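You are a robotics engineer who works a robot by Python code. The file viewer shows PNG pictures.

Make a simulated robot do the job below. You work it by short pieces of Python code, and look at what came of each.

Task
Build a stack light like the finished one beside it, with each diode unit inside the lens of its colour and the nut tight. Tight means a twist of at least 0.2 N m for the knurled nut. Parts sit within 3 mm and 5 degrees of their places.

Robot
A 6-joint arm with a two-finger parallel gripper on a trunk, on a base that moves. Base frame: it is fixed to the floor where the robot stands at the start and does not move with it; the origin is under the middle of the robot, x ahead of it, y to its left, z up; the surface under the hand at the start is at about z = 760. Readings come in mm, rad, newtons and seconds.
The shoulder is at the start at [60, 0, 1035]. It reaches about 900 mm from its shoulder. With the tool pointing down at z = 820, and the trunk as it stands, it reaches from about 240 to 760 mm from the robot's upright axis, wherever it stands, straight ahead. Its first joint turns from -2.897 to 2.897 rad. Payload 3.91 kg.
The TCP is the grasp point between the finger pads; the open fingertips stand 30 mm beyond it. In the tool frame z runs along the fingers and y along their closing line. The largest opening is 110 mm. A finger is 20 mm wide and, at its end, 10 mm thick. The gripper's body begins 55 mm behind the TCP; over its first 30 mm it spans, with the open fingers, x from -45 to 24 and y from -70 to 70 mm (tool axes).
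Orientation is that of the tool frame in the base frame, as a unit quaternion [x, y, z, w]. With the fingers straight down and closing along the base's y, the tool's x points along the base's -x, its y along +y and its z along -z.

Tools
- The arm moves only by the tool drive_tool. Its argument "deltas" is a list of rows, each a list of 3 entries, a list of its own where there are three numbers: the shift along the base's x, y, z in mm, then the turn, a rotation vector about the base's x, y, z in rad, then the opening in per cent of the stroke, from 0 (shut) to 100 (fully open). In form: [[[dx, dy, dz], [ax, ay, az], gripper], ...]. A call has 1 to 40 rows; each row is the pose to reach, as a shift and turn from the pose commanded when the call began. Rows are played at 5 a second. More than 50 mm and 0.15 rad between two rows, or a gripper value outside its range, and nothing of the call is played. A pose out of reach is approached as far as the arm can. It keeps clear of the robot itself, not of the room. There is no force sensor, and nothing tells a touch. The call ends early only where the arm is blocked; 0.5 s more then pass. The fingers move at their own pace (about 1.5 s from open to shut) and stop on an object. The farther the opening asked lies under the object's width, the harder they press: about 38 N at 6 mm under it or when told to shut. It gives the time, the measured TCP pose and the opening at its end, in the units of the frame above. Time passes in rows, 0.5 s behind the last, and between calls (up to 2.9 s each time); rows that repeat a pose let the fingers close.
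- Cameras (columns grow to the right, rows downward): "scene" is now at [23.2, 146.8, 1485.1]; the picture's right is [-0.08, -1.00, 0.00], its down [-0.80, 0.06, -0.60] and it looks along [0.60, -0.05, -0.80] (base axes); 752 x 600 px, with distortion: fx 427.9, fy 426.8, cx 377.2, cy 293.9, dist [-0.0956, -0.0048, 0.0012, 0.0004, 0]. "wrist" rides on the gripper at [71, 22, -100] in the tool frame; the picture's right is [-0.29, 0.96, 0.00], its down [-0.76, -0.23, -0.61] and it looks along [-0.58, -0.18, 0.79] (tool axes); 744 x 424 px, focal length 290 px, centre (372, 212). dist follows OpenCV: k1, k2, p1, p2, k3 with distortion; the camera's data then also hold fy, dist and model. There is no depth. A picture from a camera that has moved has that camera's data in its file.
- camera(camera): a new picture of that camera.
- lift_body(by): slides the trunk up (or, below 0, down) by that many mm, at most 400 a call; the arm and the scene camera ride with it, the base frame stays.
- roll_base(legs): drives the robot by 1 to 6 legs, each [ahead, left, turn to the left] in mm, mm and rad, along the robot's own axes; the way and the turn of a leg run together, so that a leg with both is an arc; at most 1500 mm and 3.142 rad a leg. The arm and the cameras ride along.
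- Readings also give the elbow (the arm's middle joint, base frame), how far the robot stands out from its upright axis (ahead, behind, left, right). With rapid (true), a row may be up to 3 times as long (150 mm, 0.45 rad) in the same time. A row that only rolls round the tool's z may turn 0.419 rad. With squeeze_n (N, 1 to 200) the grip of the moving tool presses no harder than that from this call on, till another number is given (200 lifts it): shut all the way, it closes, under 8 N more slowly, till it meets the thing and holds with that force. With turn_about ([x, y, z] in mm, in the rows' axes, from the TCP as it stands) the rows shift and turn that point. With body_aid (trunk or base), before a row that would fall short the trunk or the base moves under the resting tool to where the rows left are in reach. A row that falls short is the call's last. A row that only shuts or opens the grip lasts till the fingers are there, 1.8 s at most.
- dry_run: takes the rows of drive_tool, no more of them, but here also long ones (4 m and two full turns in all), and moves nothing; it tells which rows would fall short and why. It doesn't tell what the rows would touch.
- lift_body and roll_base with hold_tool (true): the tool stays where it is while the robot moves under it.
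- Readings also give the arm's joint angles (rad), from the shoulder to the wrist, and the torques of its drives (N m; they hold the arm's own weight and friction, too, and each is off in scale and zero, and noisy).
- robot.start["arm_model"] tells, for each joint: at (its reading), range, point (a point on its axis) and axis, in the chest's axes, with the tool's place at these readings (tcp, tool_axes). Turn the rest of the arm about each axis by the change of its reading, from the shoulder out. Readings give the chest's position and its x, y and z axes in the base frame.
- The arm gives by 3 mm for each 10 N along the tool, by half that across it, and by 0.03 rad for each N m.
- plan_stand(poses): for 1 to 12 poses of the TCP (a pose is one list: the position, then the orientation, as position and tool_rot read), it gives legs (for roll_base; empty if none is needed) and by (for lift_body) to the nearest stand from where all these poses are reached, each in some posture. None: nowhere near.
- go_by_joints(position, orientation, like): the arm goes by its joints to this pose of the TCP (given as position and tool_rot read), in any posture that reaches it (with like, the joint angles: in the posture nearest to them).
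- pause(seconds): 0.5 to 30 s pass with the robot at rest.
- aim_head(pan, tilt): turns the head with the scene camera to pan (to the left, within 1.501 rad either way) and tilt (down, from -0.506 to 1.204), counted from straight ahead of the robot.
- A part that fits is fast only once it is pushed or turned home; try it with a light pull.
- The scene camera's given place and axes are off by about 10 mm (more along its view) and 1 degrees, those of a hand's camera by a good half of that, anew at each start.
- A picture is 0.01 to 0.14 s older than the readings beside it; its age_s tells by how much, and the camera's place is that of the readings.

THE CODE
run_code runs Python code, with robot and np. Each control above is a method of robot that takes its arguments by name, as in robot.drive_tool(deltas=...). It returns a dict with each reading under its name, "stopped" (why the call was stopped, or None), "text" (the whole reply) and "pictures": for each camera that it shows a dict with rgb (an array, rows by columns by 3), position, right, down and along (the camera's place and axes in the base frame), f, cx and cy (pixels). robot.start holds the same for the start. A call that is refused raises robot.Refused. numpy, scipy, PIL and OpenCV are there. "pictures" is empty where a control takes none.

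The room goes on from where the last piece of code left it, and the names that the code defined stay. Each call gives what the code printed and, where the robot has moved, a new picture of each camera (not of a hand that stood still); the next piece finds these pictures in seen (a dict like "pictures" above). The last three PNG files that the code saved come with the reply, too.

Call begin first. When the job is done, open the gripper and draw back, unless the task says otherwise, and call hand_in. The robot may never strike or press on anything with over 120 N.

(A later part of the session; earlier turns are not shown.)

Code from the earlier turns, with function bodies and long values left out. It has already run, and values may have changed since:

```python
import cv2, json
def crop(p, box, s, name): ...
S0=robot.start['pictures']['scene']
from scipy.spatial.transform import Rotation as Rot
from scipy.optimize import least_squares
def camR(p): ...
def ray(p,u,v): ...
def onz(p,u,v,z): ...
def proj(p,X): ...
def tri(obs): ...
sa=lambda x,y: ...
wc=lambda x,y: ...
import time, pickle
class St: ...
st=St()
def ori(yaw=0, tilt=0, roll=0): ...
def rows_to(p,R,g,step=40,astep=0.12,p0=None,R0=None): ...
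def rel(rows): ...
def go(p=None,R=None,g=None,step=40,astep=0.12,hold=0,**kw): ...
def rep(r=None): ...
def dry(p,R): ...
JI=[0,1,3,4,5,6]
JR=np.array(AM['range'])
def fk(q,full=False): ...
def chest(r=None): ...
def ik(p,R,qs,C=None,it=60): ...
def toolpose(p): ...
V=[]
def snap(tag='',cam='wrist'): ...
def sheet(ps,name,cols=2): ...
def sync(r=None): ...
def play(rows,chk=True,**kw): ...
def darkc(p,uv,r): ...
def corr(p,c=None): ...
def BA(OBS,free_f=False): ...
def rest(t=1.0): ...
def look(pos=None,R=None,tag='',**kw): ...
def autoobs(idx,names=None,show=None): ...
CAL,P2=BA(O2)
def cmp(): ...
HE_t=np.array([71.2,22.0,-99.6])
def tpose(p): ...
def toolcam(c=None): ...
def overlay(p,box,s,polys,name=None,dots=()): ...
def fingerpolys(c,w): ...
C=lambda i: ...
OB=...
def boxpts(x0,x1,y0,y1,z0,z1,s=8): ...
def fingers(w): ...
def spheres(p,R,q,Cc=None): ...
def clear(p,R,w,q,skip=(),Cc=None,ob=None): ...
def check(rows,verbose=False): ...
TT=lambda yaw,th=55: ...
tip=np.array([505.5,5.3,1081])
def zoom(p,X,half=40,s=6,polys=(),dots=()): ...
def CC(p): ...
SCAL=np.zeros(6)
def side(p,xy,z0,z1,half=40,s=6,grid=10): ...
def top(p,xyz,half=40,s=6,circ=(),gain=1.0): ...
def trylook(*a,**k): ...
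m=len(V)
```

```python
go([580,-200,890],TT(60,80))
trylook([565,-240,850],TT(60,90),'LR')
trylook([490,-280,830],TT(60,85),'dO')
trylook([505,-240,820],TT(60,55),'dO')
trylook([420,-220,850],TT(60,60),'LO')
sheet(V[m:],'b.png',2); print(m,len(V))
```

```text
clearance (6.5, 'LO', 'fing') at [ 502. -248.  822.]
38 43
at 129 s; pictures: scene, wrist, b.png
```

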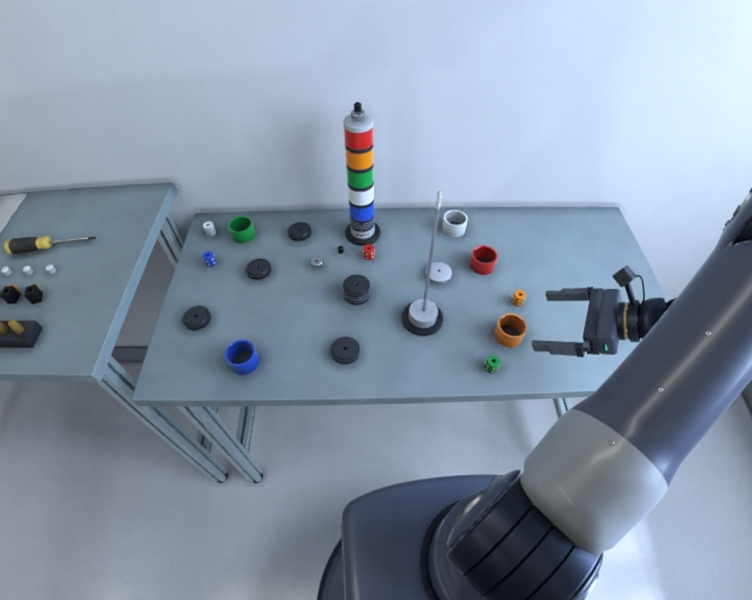

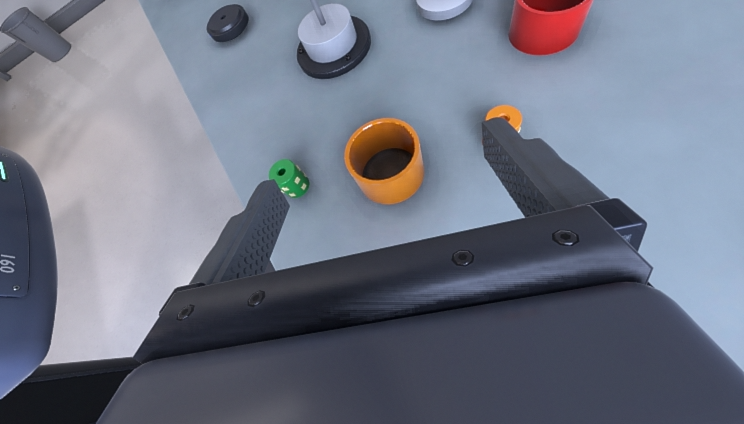

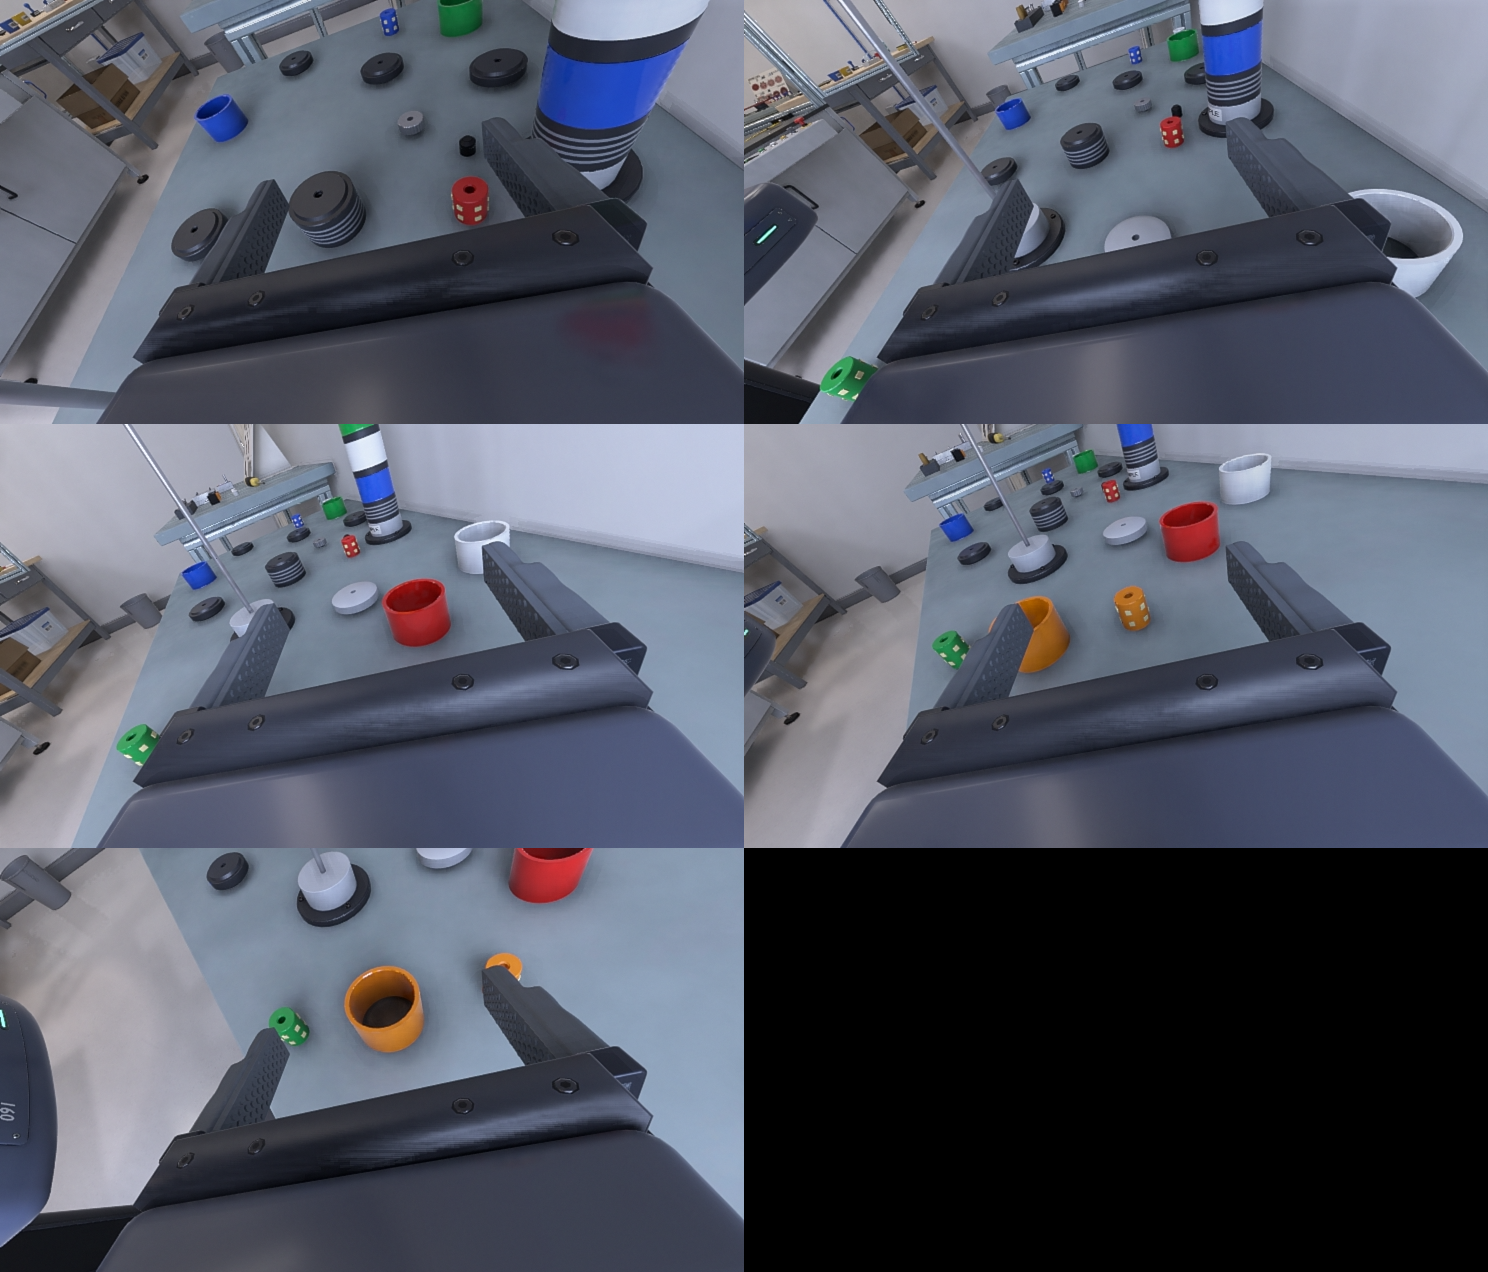

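```python
def gam(t,g=0.6): return (255*(t/255.)**g).astype(np.uint8)
L=[(38,'snd'),(38,'disc3'),(38,'disc2'),(38,'nut'),(38,'cap'),(38,'dR'),(40,'lid'),(40,'LR'),(41,'dO'),(41,'stack'),(41,'LR'),(41,'lid')]
sheet([gam(side(i,OB[k][:2],738,818,40,4.6),0.7) for i,k in L],'a.png',4)
```

```text
at 129 s; pictures: a.png
```

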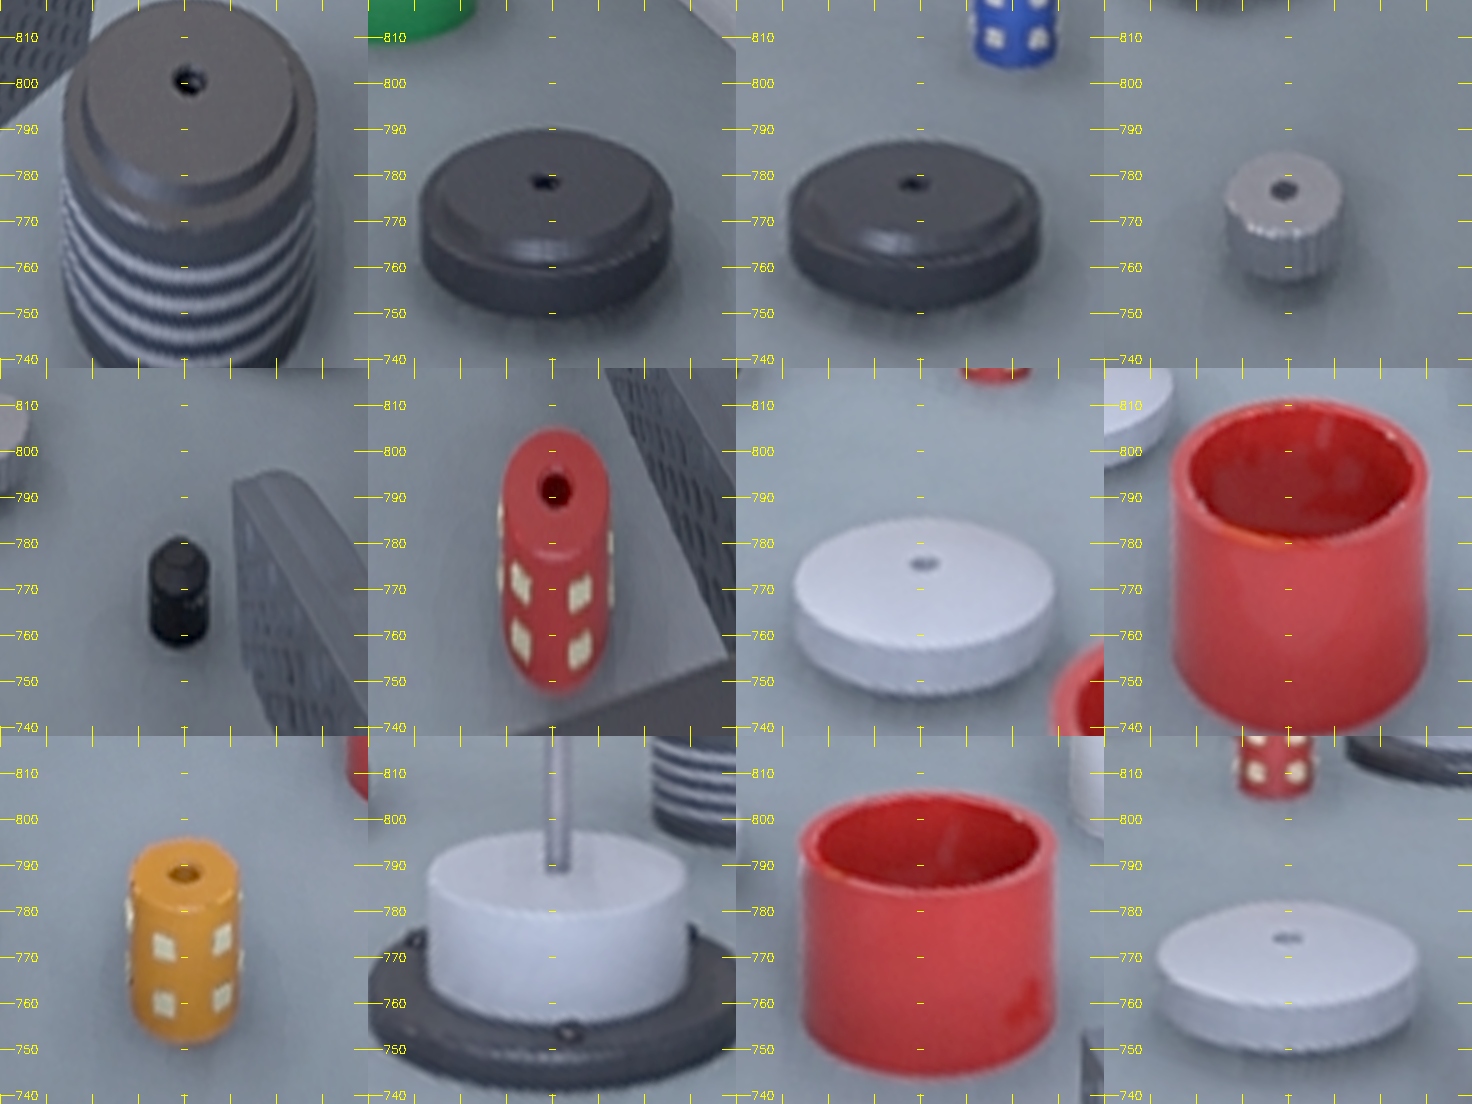

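```python
from scipy.ndimage import map_coordinates, gaussian_filter
from scipy.spatial import ConvexHull
from scipy.sparse import lil_matrix
DIM=dict(ZT=760.,R=27.7,HL=37.2,db=3.,dt=13.,ds=16.,Rd=11.6,Hd=29.,Hs=33.,lb=3.,lt=13.,Rf=43.,Hf=8.,Hb=30.,Rn=12.7,nb=4.5,nt=15.,Rc=6.7,Hc=13.)
def kind(k):
    return 'disc' if k.startswith('disc') else 'lens' if k[0]=='L' else 'diode' if (k[0]=='d' and len(k)==2) else k
def prof(kd,D=None):
    D=D or DIM; R=D['R']
    return {'lens':[(R,0),(R,D['HL'])],'disc':[(R,D['db']),(R,D['dt']),(22.,D['ds'])],'diode':[(D['Rd'],0),(D['Rd'],D['Hd'])],
     'snd':[(R,0),(R,D['Hs']),(22.,D['Hs']+3)],'lid':[(R,D['lb']),(R,D['lt']),(19,D['lt']+2.5)],'base':[(D['Rf'],0),(D['Rf'],D['Hf'])],
     'nut':[(D['Rn'],D['nb']),(D['Rn'],D['nt'])],'cap':[(D['Rc'],0),(D['Rc'],D['Hc']),(4,D['Hc']+3)],'ref':[(R,10),(R,295)],'rod':[(2.5,30),(2.5,321)]}[kd]
ANG=np.linspace(0,2*np.pi,72,endpoint=False); CS=np.stack([np.cos(ANG),np.sin(ANG)],1)
def rings(pr): return np.vstack([np.c_[r*CS,np.full(len(ANG),z)] for r,z in pr])
def hullsamp(uv,ds=3.0,nmax=48):
    h=ConvexHull(uv).vertices; P=uv[h]; Q=np.roll(P,-1,0); L=np.linalg.norm(Q-P,axis=1); cum=np.r_[0,np.cumsum(L)]
    n=int(min(nmax,max(10,cum[-1]/ds))); s=(np.arange(n)+.5)*cum[-1]/n; j=np.searchsorted(cum,s)-1; t=(s-cum[j])/L[j]
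    T=(Q-P)[j]/L[j,None]; N=np.stack([T[:,1],-T[:,0]],1)
    return h[j],np.roll(h,-1)[j],t,P[j]+t[:,None]*(Q-P)[j],N,P
def edges(im,pts,N,rng,thr=6,sign=None):
    s=np.arange(-rng-1,rng+1.01,0.25); T=np.stack([-N[:,1],N[:,0]],1); Pf=0
    for o in(-.7,0,.7):
        X=pts[:,None]+s[None,:,None]*N[:,None]+o*T[:,None]
        Pf=Pf+np.stack([map_coordinates(im[...,c],[X[...,1],X[...,0]],order=1,mode='nearest') for c in range(3)],-1)/3
    Dd=Pf[:,8:]-Pf[:,:-8]; G=np.linalg.norm(Dd,axis=2)/1.73
    if sign is not None: G=np.maximum(sign*Dd.mean(2),0)
    s2=s[4:-4]; j=(G*np.exp(-0.3*(s2/rng)**2)).argmax(1); ok=(j>0)&(j<len(s2)-1)&(G[np.arange(len(j)),j]>thr)
    off=np.zeros(len(j))
    for a in range(len(j)):
        g=G[a]; m=(np.abs(s2-s2[j[a]])<=1.25); w=np.maximum(g-0.6*g[j[a]],0)*m; off[a]=(w*s2).sum()/(w.sum()+1e-9)
    return pts+off[:,None]*N,ok,G[np.arange(len(j)),j]
def fim(p): return p['rgb'].astype(np.float32)
def gmask(w):
    m=np.zeros((424,744),np.uint8); c=toolcam()
    cv2.fillPoly(m,[np.array([(92,424),(130,355),(172,285),(608,196),(650,220),(656,275),(744,368),(744,424)],np.int32)],1)
    for s in(-1,1):
        for b in (boxpts(-11,11,s*(w/2-.5),s*(w/2+12),9,31.5,50),boxpts(-11,11,s*(w/2-.5),s*(w/2+19),-55,10,80)):
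            cv2.fillConvexPoly(m,cv2.convexHull(np.round(proj(c,b)).astype(np.int32)),1)
    return cv2.dilate(m,np.ones((5,5),np.uint8))
POS={k:np.array(v[:2],float) for k,v in OB.items() if k not in('stack','refb')}
def posecorr(c,d):
    q=dict(c); q['position']=c['position']+d[:3]; q['right'],q['down'],q['along']=(Rot.from_rotvec(d[3:]).as_matrix()@camR(c)).T; return q
def collect(c,mask,rng,names=None):
    im=fim(c); H,W=im.shape[:2]; it=[]
    for k in POS:
        X=rings(prof(kind(k)))+np.r_[POS[k],DIM['ZT']]; dep=(X-c['position'])@c['along']
        if dep.min()<20:
            continue
        uv=proj(c,X)
        if np.abs(uv-[W/2,H/2]).max()>1500: continue
        it.append((np.linalg.norm(POS[k]-c['position'][:2]),k,hullsamp(uv)))
    occ=mask.copy(); out=[]
    for d,k,(a,b,t,pts,N,P) in sorted(it,key=lambda x:x[0]):
        if k not in('ref','rod') and (names is None or k in names):
            ok=(pts[:,0]>5)&(pts[:,0]<W-6)&(pts[:,1]>5)&(pts[:,1]<H-6)
            ok[ok]&=occ[pts[ok,1].round().astype(int),pts[ok,0].round().astype(int)]==0
            if k=='base':
                mm=np.zeros((H,W),np.uint8); cv2.fillConvexPoly(mm,cv2.convexHull(np.round(proj(c,rings([(30,8),(30,31)])+np.r_[POS[k],DIM['ZT']])).astype(np.int32)),1); mm=cv2.dilate(mm,np.ones((5,5),np.uint8))
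                ok[ok]&=mm[pts[ok,1].round().astype(int),pts[ok,0].round().astype(int)]==0
            if ok.sum()>=6:
                e,ok2,G=edges(im,pts[ok],N[ok],rng); 
                if ok2.sum()>=5: out.append((k,a[ok][ok2],b[ok][ok2],t[ok][ok2],e[ok2],N[ok][ok2]))
        m2=np.zeros((H,W),np.uint8); cv2.fillConvexPoly(m2,np.round(P).astype(np.int32),1); occ|=cv2.dilate(m2,np.ones((5,5),np.uint8))
    return out
S0=dict(S0); S0['cam']='scene'; S0['rd']=robot.start
# scene calibration from bore holes first
sp={'dG':(1170,984),'dO':(1262,750),'lid':(978,667),'snd':(687,712),'nut':(549,633),'disc1':(648,938),'disc2':(344,653),'disc3':(487,521),'disc4':(126,824),'dB':(170,612),'dW':(169,507),'dR':(732,588),'rod':(980,394),'ref':(693,82)}
zz={'diode':789,'lid':776,'snd':796,'nut':775,'disc':776,'rod':1081,'ref':1090}
s=least_squares(lambda x:np.r_[np.concatenate([proj(corr(S0,x),np.r_[POS[k],zz[kind(k)]])[0]-sa(*v) for k,v in sp.items()]),x[:3]/20],np.zeros(6),x_scale='jac'); SCAL=s.x; print(SCAL[:3],SCAL[3:]*1000,s.fun)
GM=gmask(110)
views=[i for i in range(12,len(V)) if V[i]['cam']=='wrist' and V[i]['tag']!='fing']
DV={i:np.zeros(6) for i in views}
def showfit(c,name,s=2):
    polys=[]
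    for k in POS:
        X=rings(prof(kind(k)))+np.r_[POS[k],DIM['ZT']]
        if ((X-c['position'])@c['along']).min()<20: continue
        uv=proj(c,X); h=ConvexHull(uv).vertices; polys.append(uv[np.r_[h,h[0]]])
    H,W=c['rgb'].shape[:2]; return overlay(c,(0,0,W,H),s,polys,name)
showfit(CC(38),'a.png'); showfit(CC(S0),'b.png'); showfit(CC(14),'c.png');
```

```text
[11.94  5.79  9.2 ] [18.52  3.99 12.33] [ 0.24 -0.82  0.19 -0.08 -0.51  0.03  0.6   0.61  0.02 -0.01  0.44 -0.34 -0.11  0.08  0.87  0.78 -0.18  0.02 -0.83 -0.25 -0.24 -0.5  -0.16  0.48 -0.89  0.61
  0.75 -0.59  0.6   0.29  0.46]
at 129 s; pictures: a.png, b.png, c.png
```

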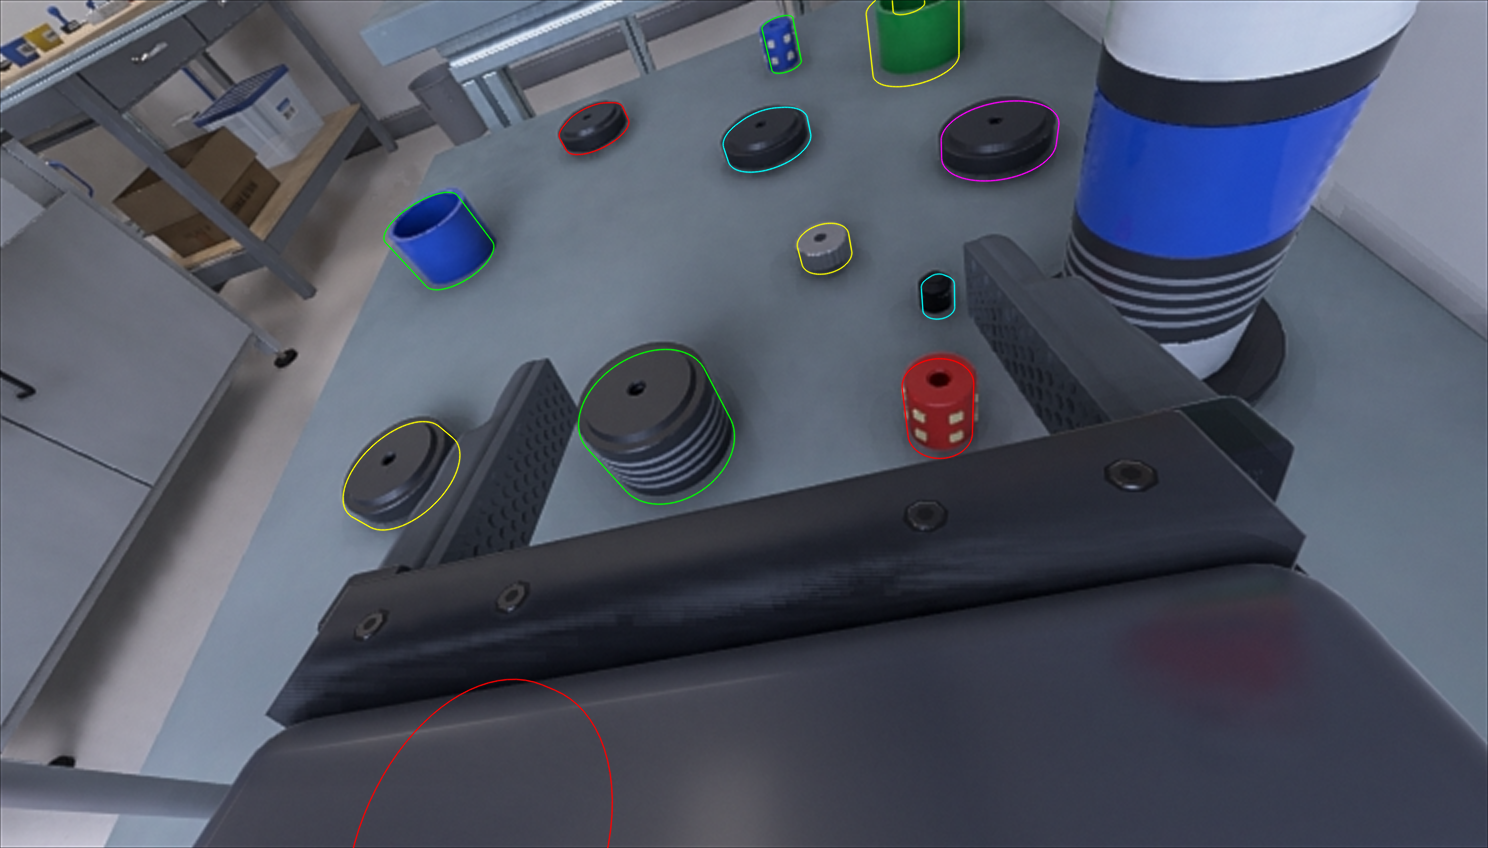

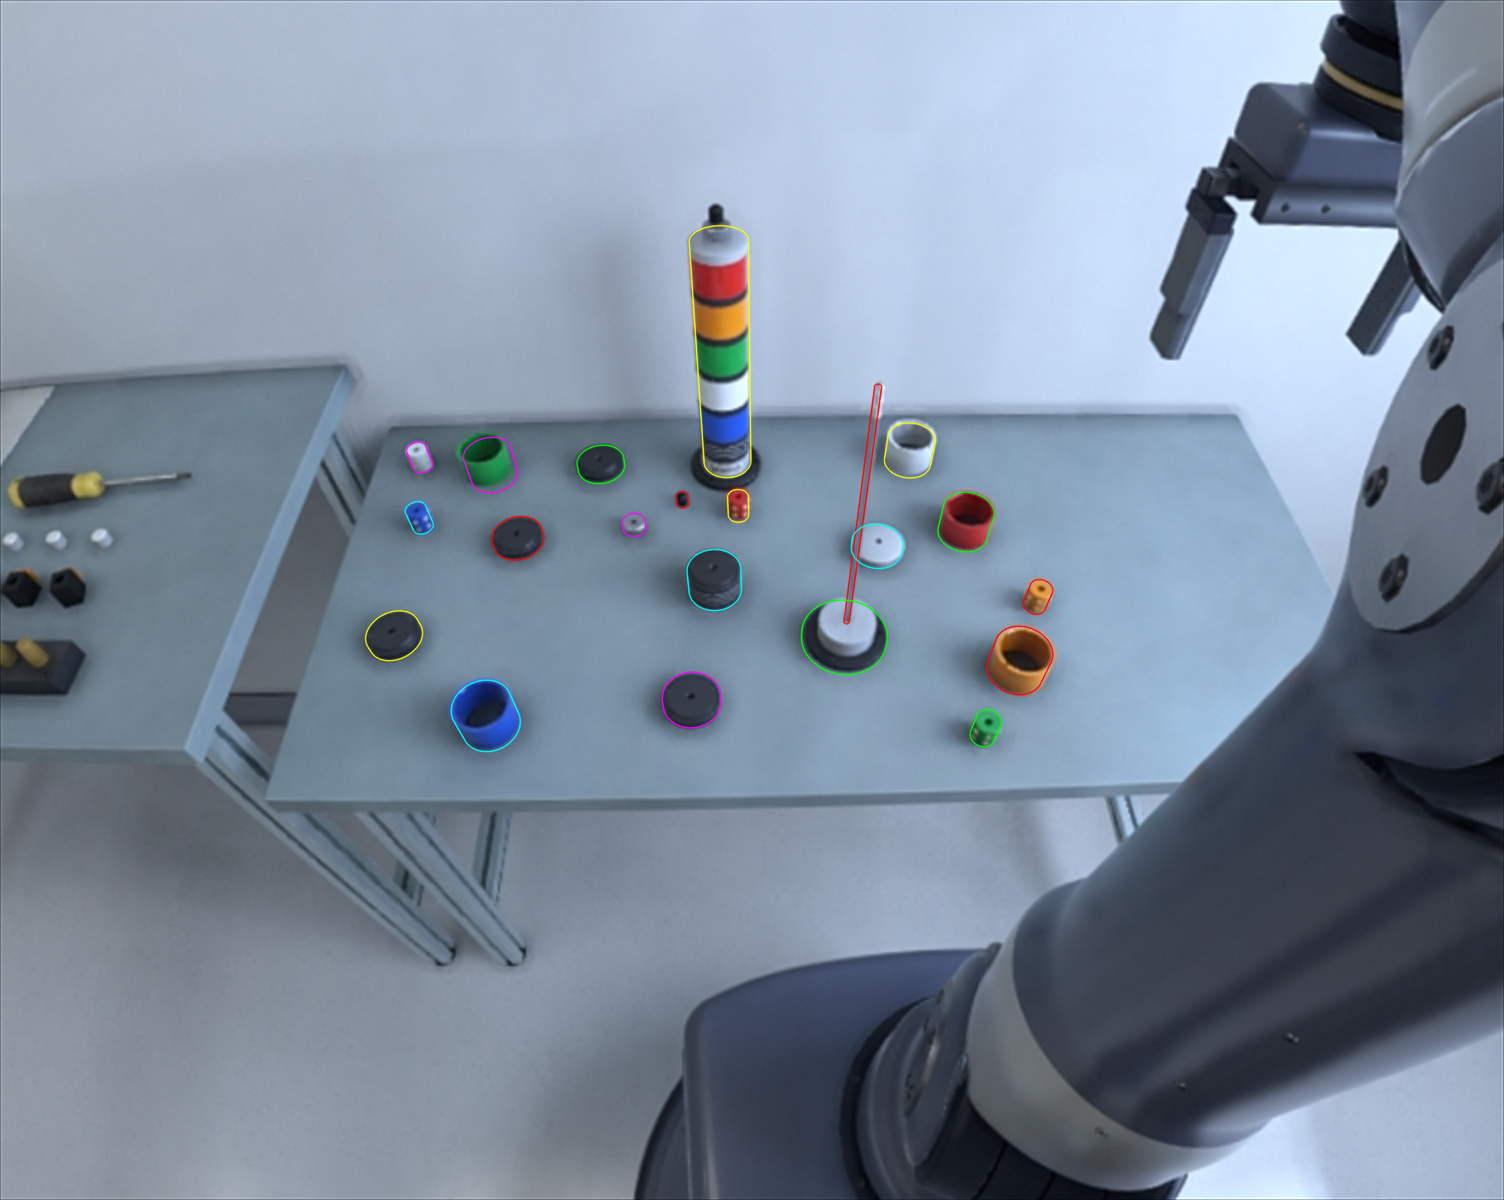

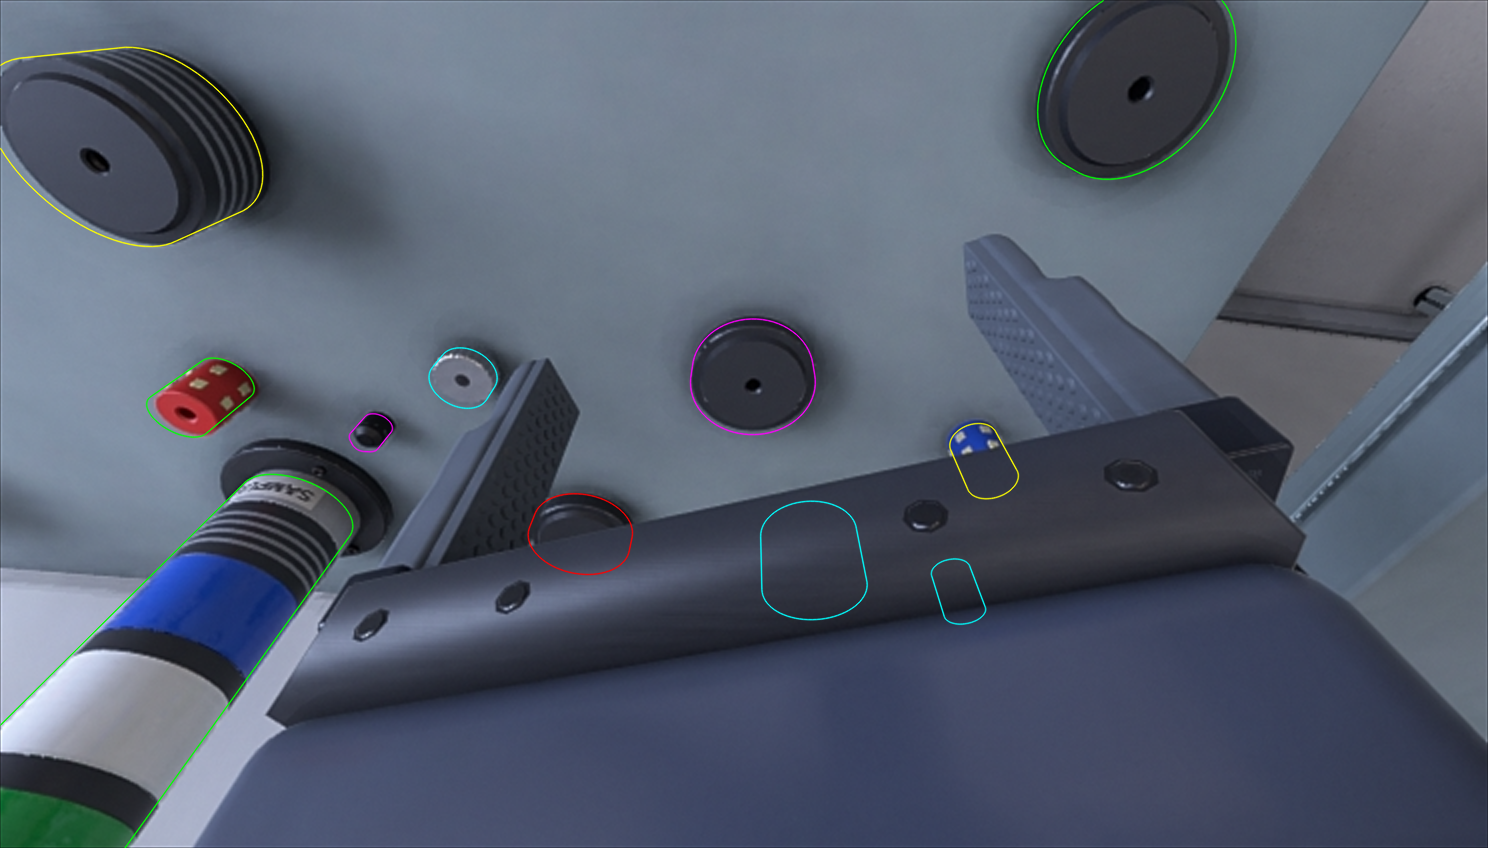

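```python
POS['LG']=np.array([783,392.])
def fullBA(views,rng,dims,sp=0.8,sr=0.002,extra=None,nit=6):
    global CAL,SCAL
    data=[]
    for i in views:
        c=posecorr(CC(i),DV[i]); data.append((i,collect(c,GM if V[i]['cam']=='wrist' else np.zeros((600,752),np.uint8),rng)))
    names=sorted({o[0] for i,d in data for o in d}); nd=len(dims); nP=len(names)
    def unpack(x):
        D=dict(DIM); D.update(zip(dims,x[6:6+nd])); return x[:6],D,dict(zip(names,x[6+nd:6+nd+2*nP].reshape(-1,2))),x[6+nd+2*nP:].reshape(-1,6)
    def res(x):
        cal,D,P,dv=unpack(x); RG={k:rings(prof(kind(k),D))+np.r_[P[k],D['ZT']] for k in names}; out=[]
        for j,(i,d) in enumerate(data):
            if not d: continue
            c=posecorr(corr(V[i],cal),dv[j])
            X=np.vstack([RG[k][a]*(1-t[:,None])+RG[k][b]*t[:,None] for k,a,b,t,e,N in d]); E=np.vstack([o[4] for o in d]); N=np.vstack([o[5] for o in d])
            out.append(((proj(c,X)-E)*N).sum(1))
        return np.concatenate(out)
    x=np.r_[CAL,[DIM[k] for k in dims],np.concatenate([POS[k] for k in names]),np.concatenate([DV[i] for i in views])]
    ng=6+nd+2*nP; vid=np.concatenate([np.full(sum(len(o[1]) for o in d),j) for j,(i,d) in enumerate(data)])
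    pw=np.r_[np.zeros(6),np.full(nd,1/3.),np.full(2*nP,1/30),np.tile([1/sp]*3+[1/sr]*3,len(views))]; xp=x.copy(); xp[ng:]=0
    hs=np.r_[[1e-2]*3,[1e-5]*3]
    for it in range(nit):
        r0=res(x); J=np.zeros((len(r0),len(x)))
        for k in range(ng):
            h=hs[k] if k<6 else 1e-2; y=x.copy(); y[k]+=h; J[:,k]=(res(y)-r0)/h
        for k in range(6):
            y=x.copy(); y[ng+k::6]+=hs[k]; J[np.arange(len(r0)),ng+6*vid+k]=(res(y)-r0)/hs[k]
        w=1/(1+(r0/(0.5 if rng<3 else 1.0))**2)/0.8**2
        A=(J*w[:,None]).T@J+np.diag(pw**2); x=x-np.linalg.solve(A,J.T@(w*r0)+pw**2*(x-xp))
    r0=res(x); cal,D,P,dv=unpack(x); CAL=cal.copy(); DIM.update(D); POS.update(P)
    for j,i in enumerate(views): DV[i]=dv[j]
    sd=np.sqrt(np.diag(np.linalg.inv(A)))
    print('n',len(r0),'mad',np.median(np.abs(r0)),'cal',CAL[:3],CAL[3:]*1000,'sd',sd[:3],sd[3:6]*1000); print({k:round(float(v),2) for k,v in DIM.items()})
    return data,r0,vid
t0=time.time()
alld=list(DIM.keys())
fullBA(views,5,['ZT'],nit=4); fullBA(views,3.5,alld,nit=4); data,r0,vid=fullBA(views,2,alld,nit=4); print(time.time()-t0)
for j,i in enumerate(views): print(i,DV[i][:3],DV[i][3:]*1000,(vid==j).sum(),np.median(np.abs(r0[vid==j])).round(2) if (vid==j).any() else '')
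print({k:v.round(1).tolist() for k,v in POS.items()}); print(toolcam()['position'])
```

```text
n 6064 mad 0.34109069129790426 cal [ -1.58   6.19 -11.34] [ 1.52  1.87 -3.46] sd [0.29 0.28 0.47] [0.58 0.53 0.74]
{'ZT': 758.32, 'R': 27.7, 'HL': 37.2, 'db': 3.0, 'dt': 13.0, 'ds': 16.0, 'Rd': 11.6, 'Hd': 29.0, 'Hs': 33.0, 'lb': 3.0, 'lt': 13.0, 'Rf': 43.0, 'Hf': 8.0, 'Hb': 30.0, 'Rn': 12.7, 'nb': 4.5, 'nt': 15.0, 'Rc': 6.7, 'Hc': 13.0}
n 6152 mad 0.20926883779581973 cal [-1.97  5.47 -7.23] [ 2.51  1.86 -3.48] sd [0.28 0.28 0.54] [0.57 0.52 0.73]
{'ZT': 759.18, 'R': 27.51, 'HL': 35.09, 'db': 2.8, 'dt': 12.67, 'ds': 16.02, 'Rd': 11.43, 'Hd': 27.74, 'Hs': 33.6, 'lb': 2.98, 'lt': 12.46, 'Rf': 41.61, 'Hf': 6.63, 'Hb': 30.0, 'Rn': 12.1, 'nb': 4.66, 'nt': 14.01, 'Rc': 6.59, 'Hc': 11.56}
n 6079 mad 0.16498494519317375 cal [-2.07  5.38 -7.47] [ 2.24  1.95 -3.46] sd [0.28 0.29 0.54] [0.58 0.52 0.74]
{'ZT': 759.42, 'R': 27.61, 'HL': 35.18, 'db': 2.94, 'dt': 12.44, 'ds': 15.93, 'Rd': 11.57, 'Hd': 27.52, 'Hs': 33.47, 'lb': 2.93, 'lt': 12.28, 'Rf': 41.63, 'Hf': 6.68, 'Hb': 30.0, 'Rn': 12.18, 'nb': 4.32, 'nt': 13.86, 'Rc': 6.6, 'Hc': 11.45}
9.12253451347351
12 [-0.69  0.15 -0.8 ] [ 0.67 -0.73 -0.05] 205 0.24
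13 [ 0.69 -0.56 -1.18] [ 0.46 -1.25  0.65] 168 0.27
14 [-1.19  0.01  0.38] [-1.21  0.66 -0.2 ] 226 0.13
15 [0.72 0.57 0.46] [ 0.01 -1.15 -1.25] 220 0.21
16 [ 0.17 -0.05  0.53] [ 0.93 -0.61  0.34] 120 0.14
17 [ 0.48 -0.69 -0.15] [-0.97 -1.28 -0.39] 267 0.15
18 [-0.    0.01  0.34] [-0.03 -1.15  1.35] 214 0.15
19 [-0.08 -0.37  0.94] [ 0.84 -1.01  0.63] 230 0.14
20 [-0.15  0.48  0.66] [-0.18 -0.13  0.3 ] 386 0.2
21 [-0.02  0.07  0.06] [0.5  0.07 0.  ] 117 0.41
27 [-0.05  0.   -0.04] [0.17 0.38 0.7 ] 321 0.12
28 [-0.07  0.18 -0.12] [-0.35  0.63 -2.3 ] 241 0.13
29 [ 0.27  0.17 -0.55] [-1.17  0.66 -1.02] 138 0.15
30 [-0.33 -0.59  0.08] [-1.25  0.54 -0.25] 295 0.13
31 [-0.14 -0.25  0.12] [ 0.37  0.71 -0.23] 249 0.12
32 [ 0.06 -0.12 -0.33] [-2.13 -0.62 -0.76] 275 0.13
33 [-0.17  0.1   0.08] [0.57 0.44 0.22] 27 0.14
34 [0. 0. 0.] [0. 0. 0.] 0 
35 [ 0.05  0.11 -0.04] [ 0.14  0.43 -0.32] 65 0.13
36 [ 0.06  0.68 -0.38] [ 0.35 -0.39  1.04] 221 0.13
37 [0.52 0.59 1.02] [ 1.54  0.46 -0.06] 357 0.15
38 [ 0.3  -0.53 -0.37] [-3.18 -0.22 -0.75] 364 0.13
39 [-0.47 -0.32 -0.28] [ 0.13 -0.02 -0.87] 339 0.22
40 [-0.41 -0.06 -0.2 ] [0.12 0.81 0.79] 371 0.23
41 [0.4  0.55 0.24] [ 0.72 -0.17  0.39] 459 0.23
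42 [ 0.03 -0.14 -0.48] [ 1.7  -1.61  1.38] 204 0.15
{'rod': [505.5, 5.3], 'base': [506.9, 4.9], 'ref': [764.6, 106.0], 'snd': [580.5, 132.7], 'disc1': [443.1, 163.2], 'disc2': [666.2, 345.6], 'disc3': [776.6, 257.4], 'disc4': [545.2, 463.2], 'dB': [701.8, 458.5], 'dW': [802.4, 474.4], 'dO': [529.5, -200.0], 'dG': [384.0, -106.3], 'dR': [687.6, 99.1], 'LB': [439.2, 355.5], 'LG': [786.2, 392.8], 'LO': [451.5, -158.8], 'LR': [636.9, -149.9], 'LW': [759.3, -109.7], 'lid': [618.4, -48.4], 'nut': [672.2, 216.3], 'cap': [709.0, 161.9]}
[  72.06   20.1  -108.8 ]
at 129 s; pictures: none, as the robot has not moved
```

```python
zf=lambda x,y:(190+(x+.5)/3.6-.5,90+(y+.5)/3.6-.5)
FO=[(110.2,10,-1,zf(303,321)),(110.2,-10,-1,zf(359,420)),(110.2,10,1,zf(1052,115)),(61.2,10,-1,zf(450,280)),(61.2,-10,-1,zf(498,384)),(61.2,10,1,zf(871,164)),(24,10,-1,zf(568,247)),(24,-10,-1,zf(608,356)),(24,10,1,zf(739,200))]
c=toolcam()
s=least_squares(lambda x:np.r_[np.concatenate([proj(c,np.array([xx,sg*(w/2+x[3]),30])-x[:3])[0]-uv for w,xx,sg,uv in FO]),x[:3]/3],np.zeros(4)); print(s.x,s.fun)
CV=lambda i: posecorr(CC(i),DV[i]) if i in DV else CC(i)
# rod tip from the 4 close views
obs=[]
for i,(x,y) in zip((29,30,31,32),[(228,108),(717-480,177),(248,667-480),(718-480,657-480)]):
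    u,v=proj(corr(V[i],np.array([-1.97,2.59,-7.73,-2.85e-3,1.7e-3,-4.16e-3])),tip-[0,0,8])[0]
    obs.append((CV(i),int(u-40)+(x+.5)/6-.5,int(v-40)+(y+.5)/6-.5))
print('tip',tri(obs)); TIPOBS=obs
print([onz(*o,1080) for o in obs])
sheet([side(34,(764.6,106),990,1100,40,7),side(29,(506.5,5),1040,1095,20,14)],'a.png',2)
```

```text
[ 1.4  -0.38  0.08  1.07] [-0.31 -0.28  0.44  0.19 -0.3  -0.31 -0.22 -0.15  0.34  0.41 -0.18 -0.12 -0.4   0.04  0.36  0.44  0.33 -0.17  0.47 -0.13  0.03]
tip (array([ 507.22,    4.74, 1081.85]), [0.2, 0.2, 0.6, 0.5])
[array([ 509.2 ,    9.15, 1080.  ]), array([ 507.09,    5.49, 1080.  ]), array([ 506.81,    5.9 , 1080.  ]), array([ 507.75,    4.74, 1080.  ])]
at 129 s; pictures: a.png
```

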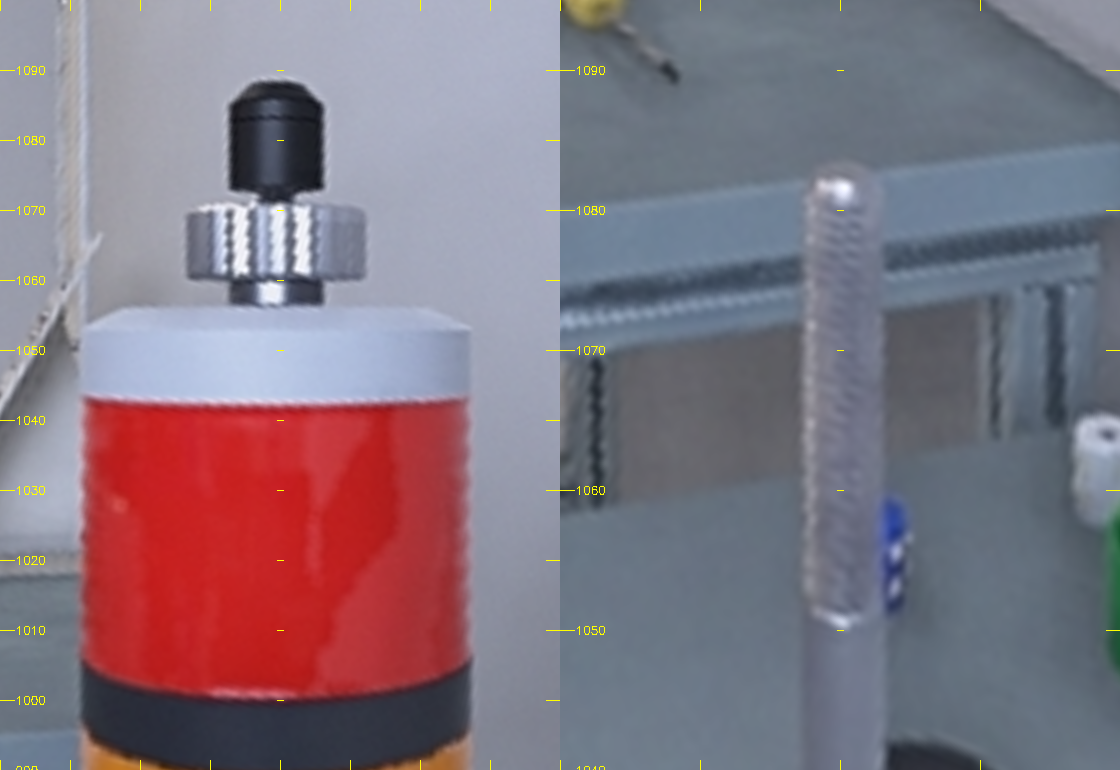

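```python
HE_t=HE_t+s.x[:3]; ZT=759.4
ROD=np.array([507.1,4.8]); TIPZ=1082.
POS['rod']=ROD.copy()
HT={'lens':36,'disc':16,'diode':28,'snd':37,'lid':16,'nut':14.5,'cap':15}; RR={'lens':28,'disc':28,'diode':12.5,'snd':28,'lid':28,'nut':12.5,'cap':6.8}
for k in POS:
    if kind(k) in HT: OB[k]=(*POS[k],RR[kind(k)],ZT+HT[kind(k)])
OB['rod']=(*ROD,3,TIPZ); OB['base']=(*ROD,42,768.5); OB['stack']=(*ROD,28,790)
def ika(p,R,Cc=None):
    cp,cR=Cc if Cc is not None else chest()
    w=cR.T@(p+R.apply([0,0,-205])-cp); Rt=cR.T@R.as_matrix()
    q1=-np.arctan2(w[1],w[0]-59.8); r=np.hypot(w[0]-59.8,w[1]); z=w[2]-0.2; d=np.hypot(r,z); L1,L2=365.2,337.4
    cs=(d*d-L1*L1-L2*L2)/(2*L1*L2)
    if abs(cs)>1: return []
    b=np.arccos(cs); a1=np.arctan2(r,z)-np.arctan2(L2*np.sin(b),L1+L2*np.cos(b)); q2=a1+0.0823; q4=a1+b-0.089-q2
    F=Rot.from_euler('z',-q1).as_matrix()@Rot.from_euler('y',q2+q4).as_matrix()
    M=F.T@Rt; a,b_,c_=Rot.from_matrix(M).as_euler('ZYZ'); wr=lambda x:(x+np.pi)%(2*np.pi)-np.pi
    out=[]
    for q5,q6,q7 in((a,b_,c_),(wr(a+np.pi),-b_,wr(c_+np.pi))):
        q=np.array([q1,q2,0,q4,q5,q6,q7]); out.append((q,min(min(q[i]-JR[i,0],JR[i,1]-q[i]) for i in JI)))
    return out
print(ika(st.p,st.R),st.last['joint angles'])
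TH=55.
# grasp geometry: h = axis ahead of TCP, zc = lowest finger corner above the part's lowest point
GR={'snd':(14,7),'lens':(14,8),'disc':(17.5,4.2),'lid':(17.5,4.2),'diode':(15,5)}
OPEN={'snd':70,'lens':70,'disc':68,'lid':68,'diode':40,'nut':40,'cap':28}
def gpose(xy,zb,yaw,kd,th=TH):
    h,zc=GR[kd]; t=np.radians(th); d=np.array([np.cos(np.radians(yaw)),np.sin(np.radians(yaw))])
    return np.r_[np.array(xy)-h*d,zb+zc+30*np.cos(t)+10*np.sin(t)],TT(yaw,th)
import warnings; warnings.filterwarnings('ignore')
order=['snd','dB','LB','disc1','dW','LW','disc4','dG','LG','disc2','dO','LO','disc3','dR','LR','lid']
def ranges(a):
    out=[];
    for x in a:
        if out and x-out[-1][1]<=10: out[-1][1]=x
        else: out.append([x,x])
    return out
t0=time.time()
for bx,by,bz in[(0,0,0),(0,120,-60),(0,220,-60)]:
    Cc=(np.array([bx,by,1034.5+bz]),np.eye(3)); ob=dict(OB); print('stand',bx,by,bz)
    for k in order:
        ok=[]
        for yaw in range(-120,130,10):
            p,R=gpose(POS[k],ZT,yaw,kind(k)); sol=[q for q,m in ika(p,R,Cc) if m>0.08]
            if not sol: continue
            c=clear(p,R,OPEN[kind(k)]*1.1,sol[0],(k,'table'),Cc,ob)
            if c[0][0]>8: ok.append(yaw)
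        print('  ',k,ranges(ok)); ob.pop(k)
print(time.time()-t0)
```

```text
[(array([0.94, 1.03, 0.  , 1.51, 0.95, 1.35, 0.55]), np.float64(0.6547873818051735)), (array([ 0.94,  1.03,  0.  ,  1.51, -2.2 , -1.35, -2.59]), np.float64(0.41403125303697674))] [0.941, 1.019, 0.0, 1.522, 0.946, 1.354, 0.56]
stand 0 0 0
   snd [[-110, 0]]
   dB [[-10, 80]]
   LB [[-70, 30], [60, 120]]
   disc1 [[-120, 10], [40, 90]]
   dW []
   LW []
   disc4 [[-20, 30], [50, 120]]
   dG [[-110, -30], [0, 70]]
   LG [[0, 60]]
   disc2 [[-40, 20], [40, 90]]
   dO [[40, 110]]
   LO [[-80, -40], [0, 120]]
   disc3 [[-30, 10], [30, 40]]
   dR [[-30, 0]]
   LR [[-30, -30], [0, 90]]
   lid [[-100, -90], [40, 110]]
stand 0 120 -60
   snd [[-120, -10]]
   dB [[-20, 80]]
   LB [[-110, -110], [-70, 20], [50, 120]]
   disc1 [[-120, -10], [20, 90]]
   dW [[-10, 10]]
   LW []
   disc4 [[-20, 20], [50, 120]]
   dG [[-110, -50], [-20, 70]]
   LG [[-30, 70]]
   disc2 [[-70, 10], [30, 90]]
   dO [[40, 80]]
   LO [[-80, -50], [-20, 100]]
   disc3 [[-60, 0], [20, 40]]
   dR [[-30, -10]]
   LR [[-10, 70]]
   lid [[-100, -90], [40, 90]]
stand 0 220 -60
   snd [[-120, -20], [0, 10]]
   dB [[-20, 10], [30, 80]]
   LB [[-120, -110], [-70, 0], [40, 120]]
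   disc1 [[-120, -20], [10, 90]]
   dW [[-10, 10]]
   LW [[-60, -50]]
   disc4 [[-20, 10], [40, 120]]
   dG [[-110, -60], [-30, 70]]
   LG [[-40, 70]]
   disc2 [[-70, 0], [20, 90]]
   dO [[40, 60]]
   LO [[-80, -60], [-30, 70]]
   disc3 [[-70, 40]]
   dR [[-30, -20], [0, 0]]
   LR [[-110, -90], [-20, 50]]
   lid [[-100, -90], [40, 70]]
3.1896231174468994
at 129 s; pictures: none, as the robot has not moved
```

```python
GR['lens']=(14,15)
def feas(k,Cc,ob,yaws=range(-120,130,5),cmin=8,mmin=0.08,verbose=False):
    ok=[]
    for yaw in yaws:
        p,R=gpose(POS[k],ZT,yaw,kind(k)); sol=[(q,m) for q,m in ika(p,R,Cc) if m>mmin]
        if not sol: continue
        c=clear(p,R,OPEN[kind(k)]*1.1,sol[0][0],(k,'table'),Cc,ob)
        if verbose: print(yaw,sol[0][0],round(sol[0][1],2),c[:2])
        if c[0][0]>cmin: ok.append(yaw)
    return ok
for bx,by,bz in[(0,100,-100),(30,80,-100),(30,110,-100),(30,140,-100),(30,110,0)]:
    Cc=(np.array([bx,by,1034.5+bz]),np.eye(3)); ob=dict(OB); print('stand',bx,by,bz)
    for k in order:
        if k in('dW','LW','dO','snd','dR'): print('  ',k,ranges(feas(k,Cc,ob)))
        ob.pop(k)
Cc=(np.array([30,110,934.5]),np.eye(3)); ob={k:v for k,v in OB.items() if k not in order[:5]}
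feas('LW',Cc,ob,range(-60,100,10),verbose=True)
for yaw in (20,30,40,50,60,70):
    print(yaw)
    for zb in (789.5,900,1000,1090):
        p,R=gpose(ROD,zb,yaw,'snd'); q,m=ika(p,R,Cc)[0]; print('  ',zb,q,round(m,2),clear(p,R,77,q,('stack','rod'),Cc)[:2])
```

```text
stand 0 100 -100
   snd [[-120, -5], [15, 15]]
   dW [[-10, 10]]
   LW [[10, 25]]
   dO [[35, 85]]
   dR [[-30, 5]]
stand 30 80 -100
   snd [[-120, -5], [15, 15]]
   dW [[-15, 10]]
   LW [[10, 25]]
   dO [[35, 90]]
   dR [[-30, -5]]
stand 30 110 -100
   snd [[-120, -10], [15, 15]]
   dW [[-15, 10]]
   LW [[10, 25]]
   dO [[35, 85]]
   dR [[-30, -10], [5, 5]]
stand 30 140 -100
   snd [[-120, -10], [10, 15]]
   dW [[-15, 10]]
   LW [[-65, -65], [10, 25]]
   dO [[35, 80]]
   dR [[-30, -10], [5, 5]]
stand 30 110 0
   snd [[-120, -10], [15, 15]]
   dW [[-15, 10]]
   LW [[10, 25]]
   dO [[35, 90]]
   dR [[-30, -15]]
-60 [ 0.11  1.11  0.    1.02 -1.24  0.77 -1.35] 0.94 [(-2.3, 'rod', 'arm16'), (25.0, 'lid', 'body')]
-50 [ 0.14  1.06  0.    1.13 -1.38  0.59 -1.33] 1.0 [(-9.1, 'rod', 'arm8'), (29.8, 'lid', 'body')]
-40 [ 0.19  1.02  0.    1.22 -1.56  0.41 -1.27] 1.04 [(-28.1, 'rod', 'arm9'), (14.9, 'LR', 'body')]
-30 [ 0.25  1.    0.    1.27 -1.87  0.24 -1.11] 1.0 [(-50.5, 'rod', 'arm9'), (-0.9, 'LR', 'body')]
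-20 [ 0.31  0.99  0.    1.29  0.34 -0.11  2.83] 0.17 [(-26.7, 'rod', 'arm9'), (-0.9, 'LR', 'body')]
-10 [0.37 0.99 0.   1.28 2.07 0.18 0.95] 0.79 [(-1.5, 'rod', 'arm9'), (0.6, 'LR', 'body')]
0 [0.42 1.01 0.   1.24 1.65 0.34 1.23] 1.05 [(5.0, 'LR', 'body'), (23.4, 'rod', 'arm9')]
10 [0.47 1.05 0.   1.17 1.44 0.52 1.32] 1.01 [(8.1, 'LR', 'body'), (26.0, 'lid', 'body')]
20 [0.51 1.09 0.   1.06 1.29 0.71 1.35] 0.97 [(9.2, 'LR', 'body'), (25.2, 'lid', 'body')]
30 [0.55 1.16 0.   0.93 1.17 0.9  1.36] 0.89 [(7.1, 'LR', 'body'), (32.1, 'lid', 'body')]
40 [0.57 1.24 0.   0.76 1.08 1.09 1.37] 0.72 [(4.8, 'LR', 'body'), (35.1, 'table', 'body')]
50 [0.58 1.34 0.   0.54 1.   1.3  1.38] 0.5 [(-0.9, 'LR', 'body'), (35.1, 'table', 'body')]
60 [0.58 1.5  0.   0.2  0.96 1.54 1.44] 0.16 [(-0.9, 'LR', 'body'), (34.2, 'wall', 'fing')]
20
   789.5 [0.6  0.59 0.   2.1  1.83 0.76 0.55] 0.55 [(28.0, 'base', 'fing'), (36.9, 'rod', 'arm4')]
   900 [0.6  0.26 0.   2.03 1.4  0.74 1.13] 0.62 [(36.9, 'rod', 'arm4'), (137.8, 'LO', 'body')]
   1000 [0.6  0.07 0.   1.87 1.07 0.86 1.59] 0.78 [(42.3, 'rod', 'body'), (228.7, 'snd', 'fing')]
   1090 [ 0.6  -0.01  0.    1.67  0.9   1.02  1.89] 0.99 [(87.2, 'rod', 'body'), (233.2, 'ref', 'fing')]
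30
   789.5 [0.65 0.62 0.   2.01 1.57 0.85 0.64] 0.64 [(28.0, 'base', 'fing'), (36.9, 'rod', 'arm4')]
   900 [0.65 0.32 0.   1.95 1.27 0.91 1.1 ] 0.71 [(36.9, 'rod', 'arm4'), (136.2, 'LO', 'body')]
   1000 [0.65 0.14 0.   1.79 1.06 1.04 1.47] 0.86 [(42.3, 'rod', 'body'), (227.3, 'ref', 'fing')]
   1090 [0.65 0.06 0.   1.6  0.95 1.19 1.73] 0.81 [(87.2, 'rod', 'body'), (228.3, 'ref', 'fing')]
40
   789.5 [0.67 0.67 0.   1.91 1.36 0.96 0.69] 0.74 [(28.0, 'base', 'fing'), (36.9, 'rod', 'arm4')]
   900 [0.67 0.39 0.   1.85 1.16 1.07 1.07] 0.8 [(36.9, 'rod', 'arm4'), (137.0, 'LO', 'body')]
   1000 [0.67 0.22 0.   1.71 1.03 1.21 1.37] 0.8 [(42.3, 'rod', 'body'), (219.0, 'ref', 'fing')]
   1090 [0.67 0.15 0.   1.51 0.96 1.36 1.61] 0.65 [(87.2, 'rod', 'body'), (220.0, 'ref', 'fing')]
50
   789.5 [0.68 0.71 0.   1.8  1.19 1.08 0.72] 0.85 [(28.0, 'base', 'fing'), (36.9, 'rod', 'arm4')]
   900 [0.68 0.46 0.   1.75 1.06 1.21 1.03] 0.79 [(36.9, 'rod', 'arm4'), (138.5, 'base', 'fing')]
   1000 [0.68 0.31 0.   1.61 0.99 1.37 1.3 ] 0.64 [(42.3, 'rod', 'body'), (211.3, 'ref', 'fing')]
   1090 [0.68 0.23 0.   1.42 0.96 1.51 1.52] 0.49 [(87.2, 'rod', 'body'), (212.4, 'ref', 'fing')]
60
   789.5 [0.68 0.76 0.   1.69 1.05 1.2  0.74] 0.81 [(28.0, 'base', 'fing'), (36.9, 'rod', 'arm4')]
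   900 [0.68 0.53 0.   1.64 0.98 1.35 0.99] 0.66 [(36.9, 'rod', 'arm4'), (138.5, 'base', 'fing')]
   1000 [0.68 0.39 0.   1.5  0.95 1.51 1.22] 0.5 [(42.3, 'rod', 'body'), (204.8, 'ref', 'fing')]
   1090 [0.68 0.32 0.   1.31 0.95 1.66 1.43] 0.34 [(87.2, 'rod', 'body'), (205.9, 'ref', 'fing')]
70
   789.5 [0.66 0.81 0.   1.58 0.94 1.32 0.73] 0.69 [(28.0, 'base', 'fing'), (36.9, 'rod', 'arm4')]
   900 [0.66 0.6  0.   1.53 0.9  1.48 0.95] 0.52 [(36.9, 'rod', 'arm4'), (138.5, 'base', 'fing')]
   1000 [0.66 0.46 0.   1.39 0.9  1.65 1.16] 0.36 [(42.3, 'rod', 'body'), (199.7, 'ref', 'fing')]
   1090 [0.66 0.4  0.   1.2  0.93 1.8  1.36] 0.2 [(87.2, 'rod', 'body'), (200.8, 'ref', 'fing')]
at 129 s; pictures: none, as the robot has not moved
```

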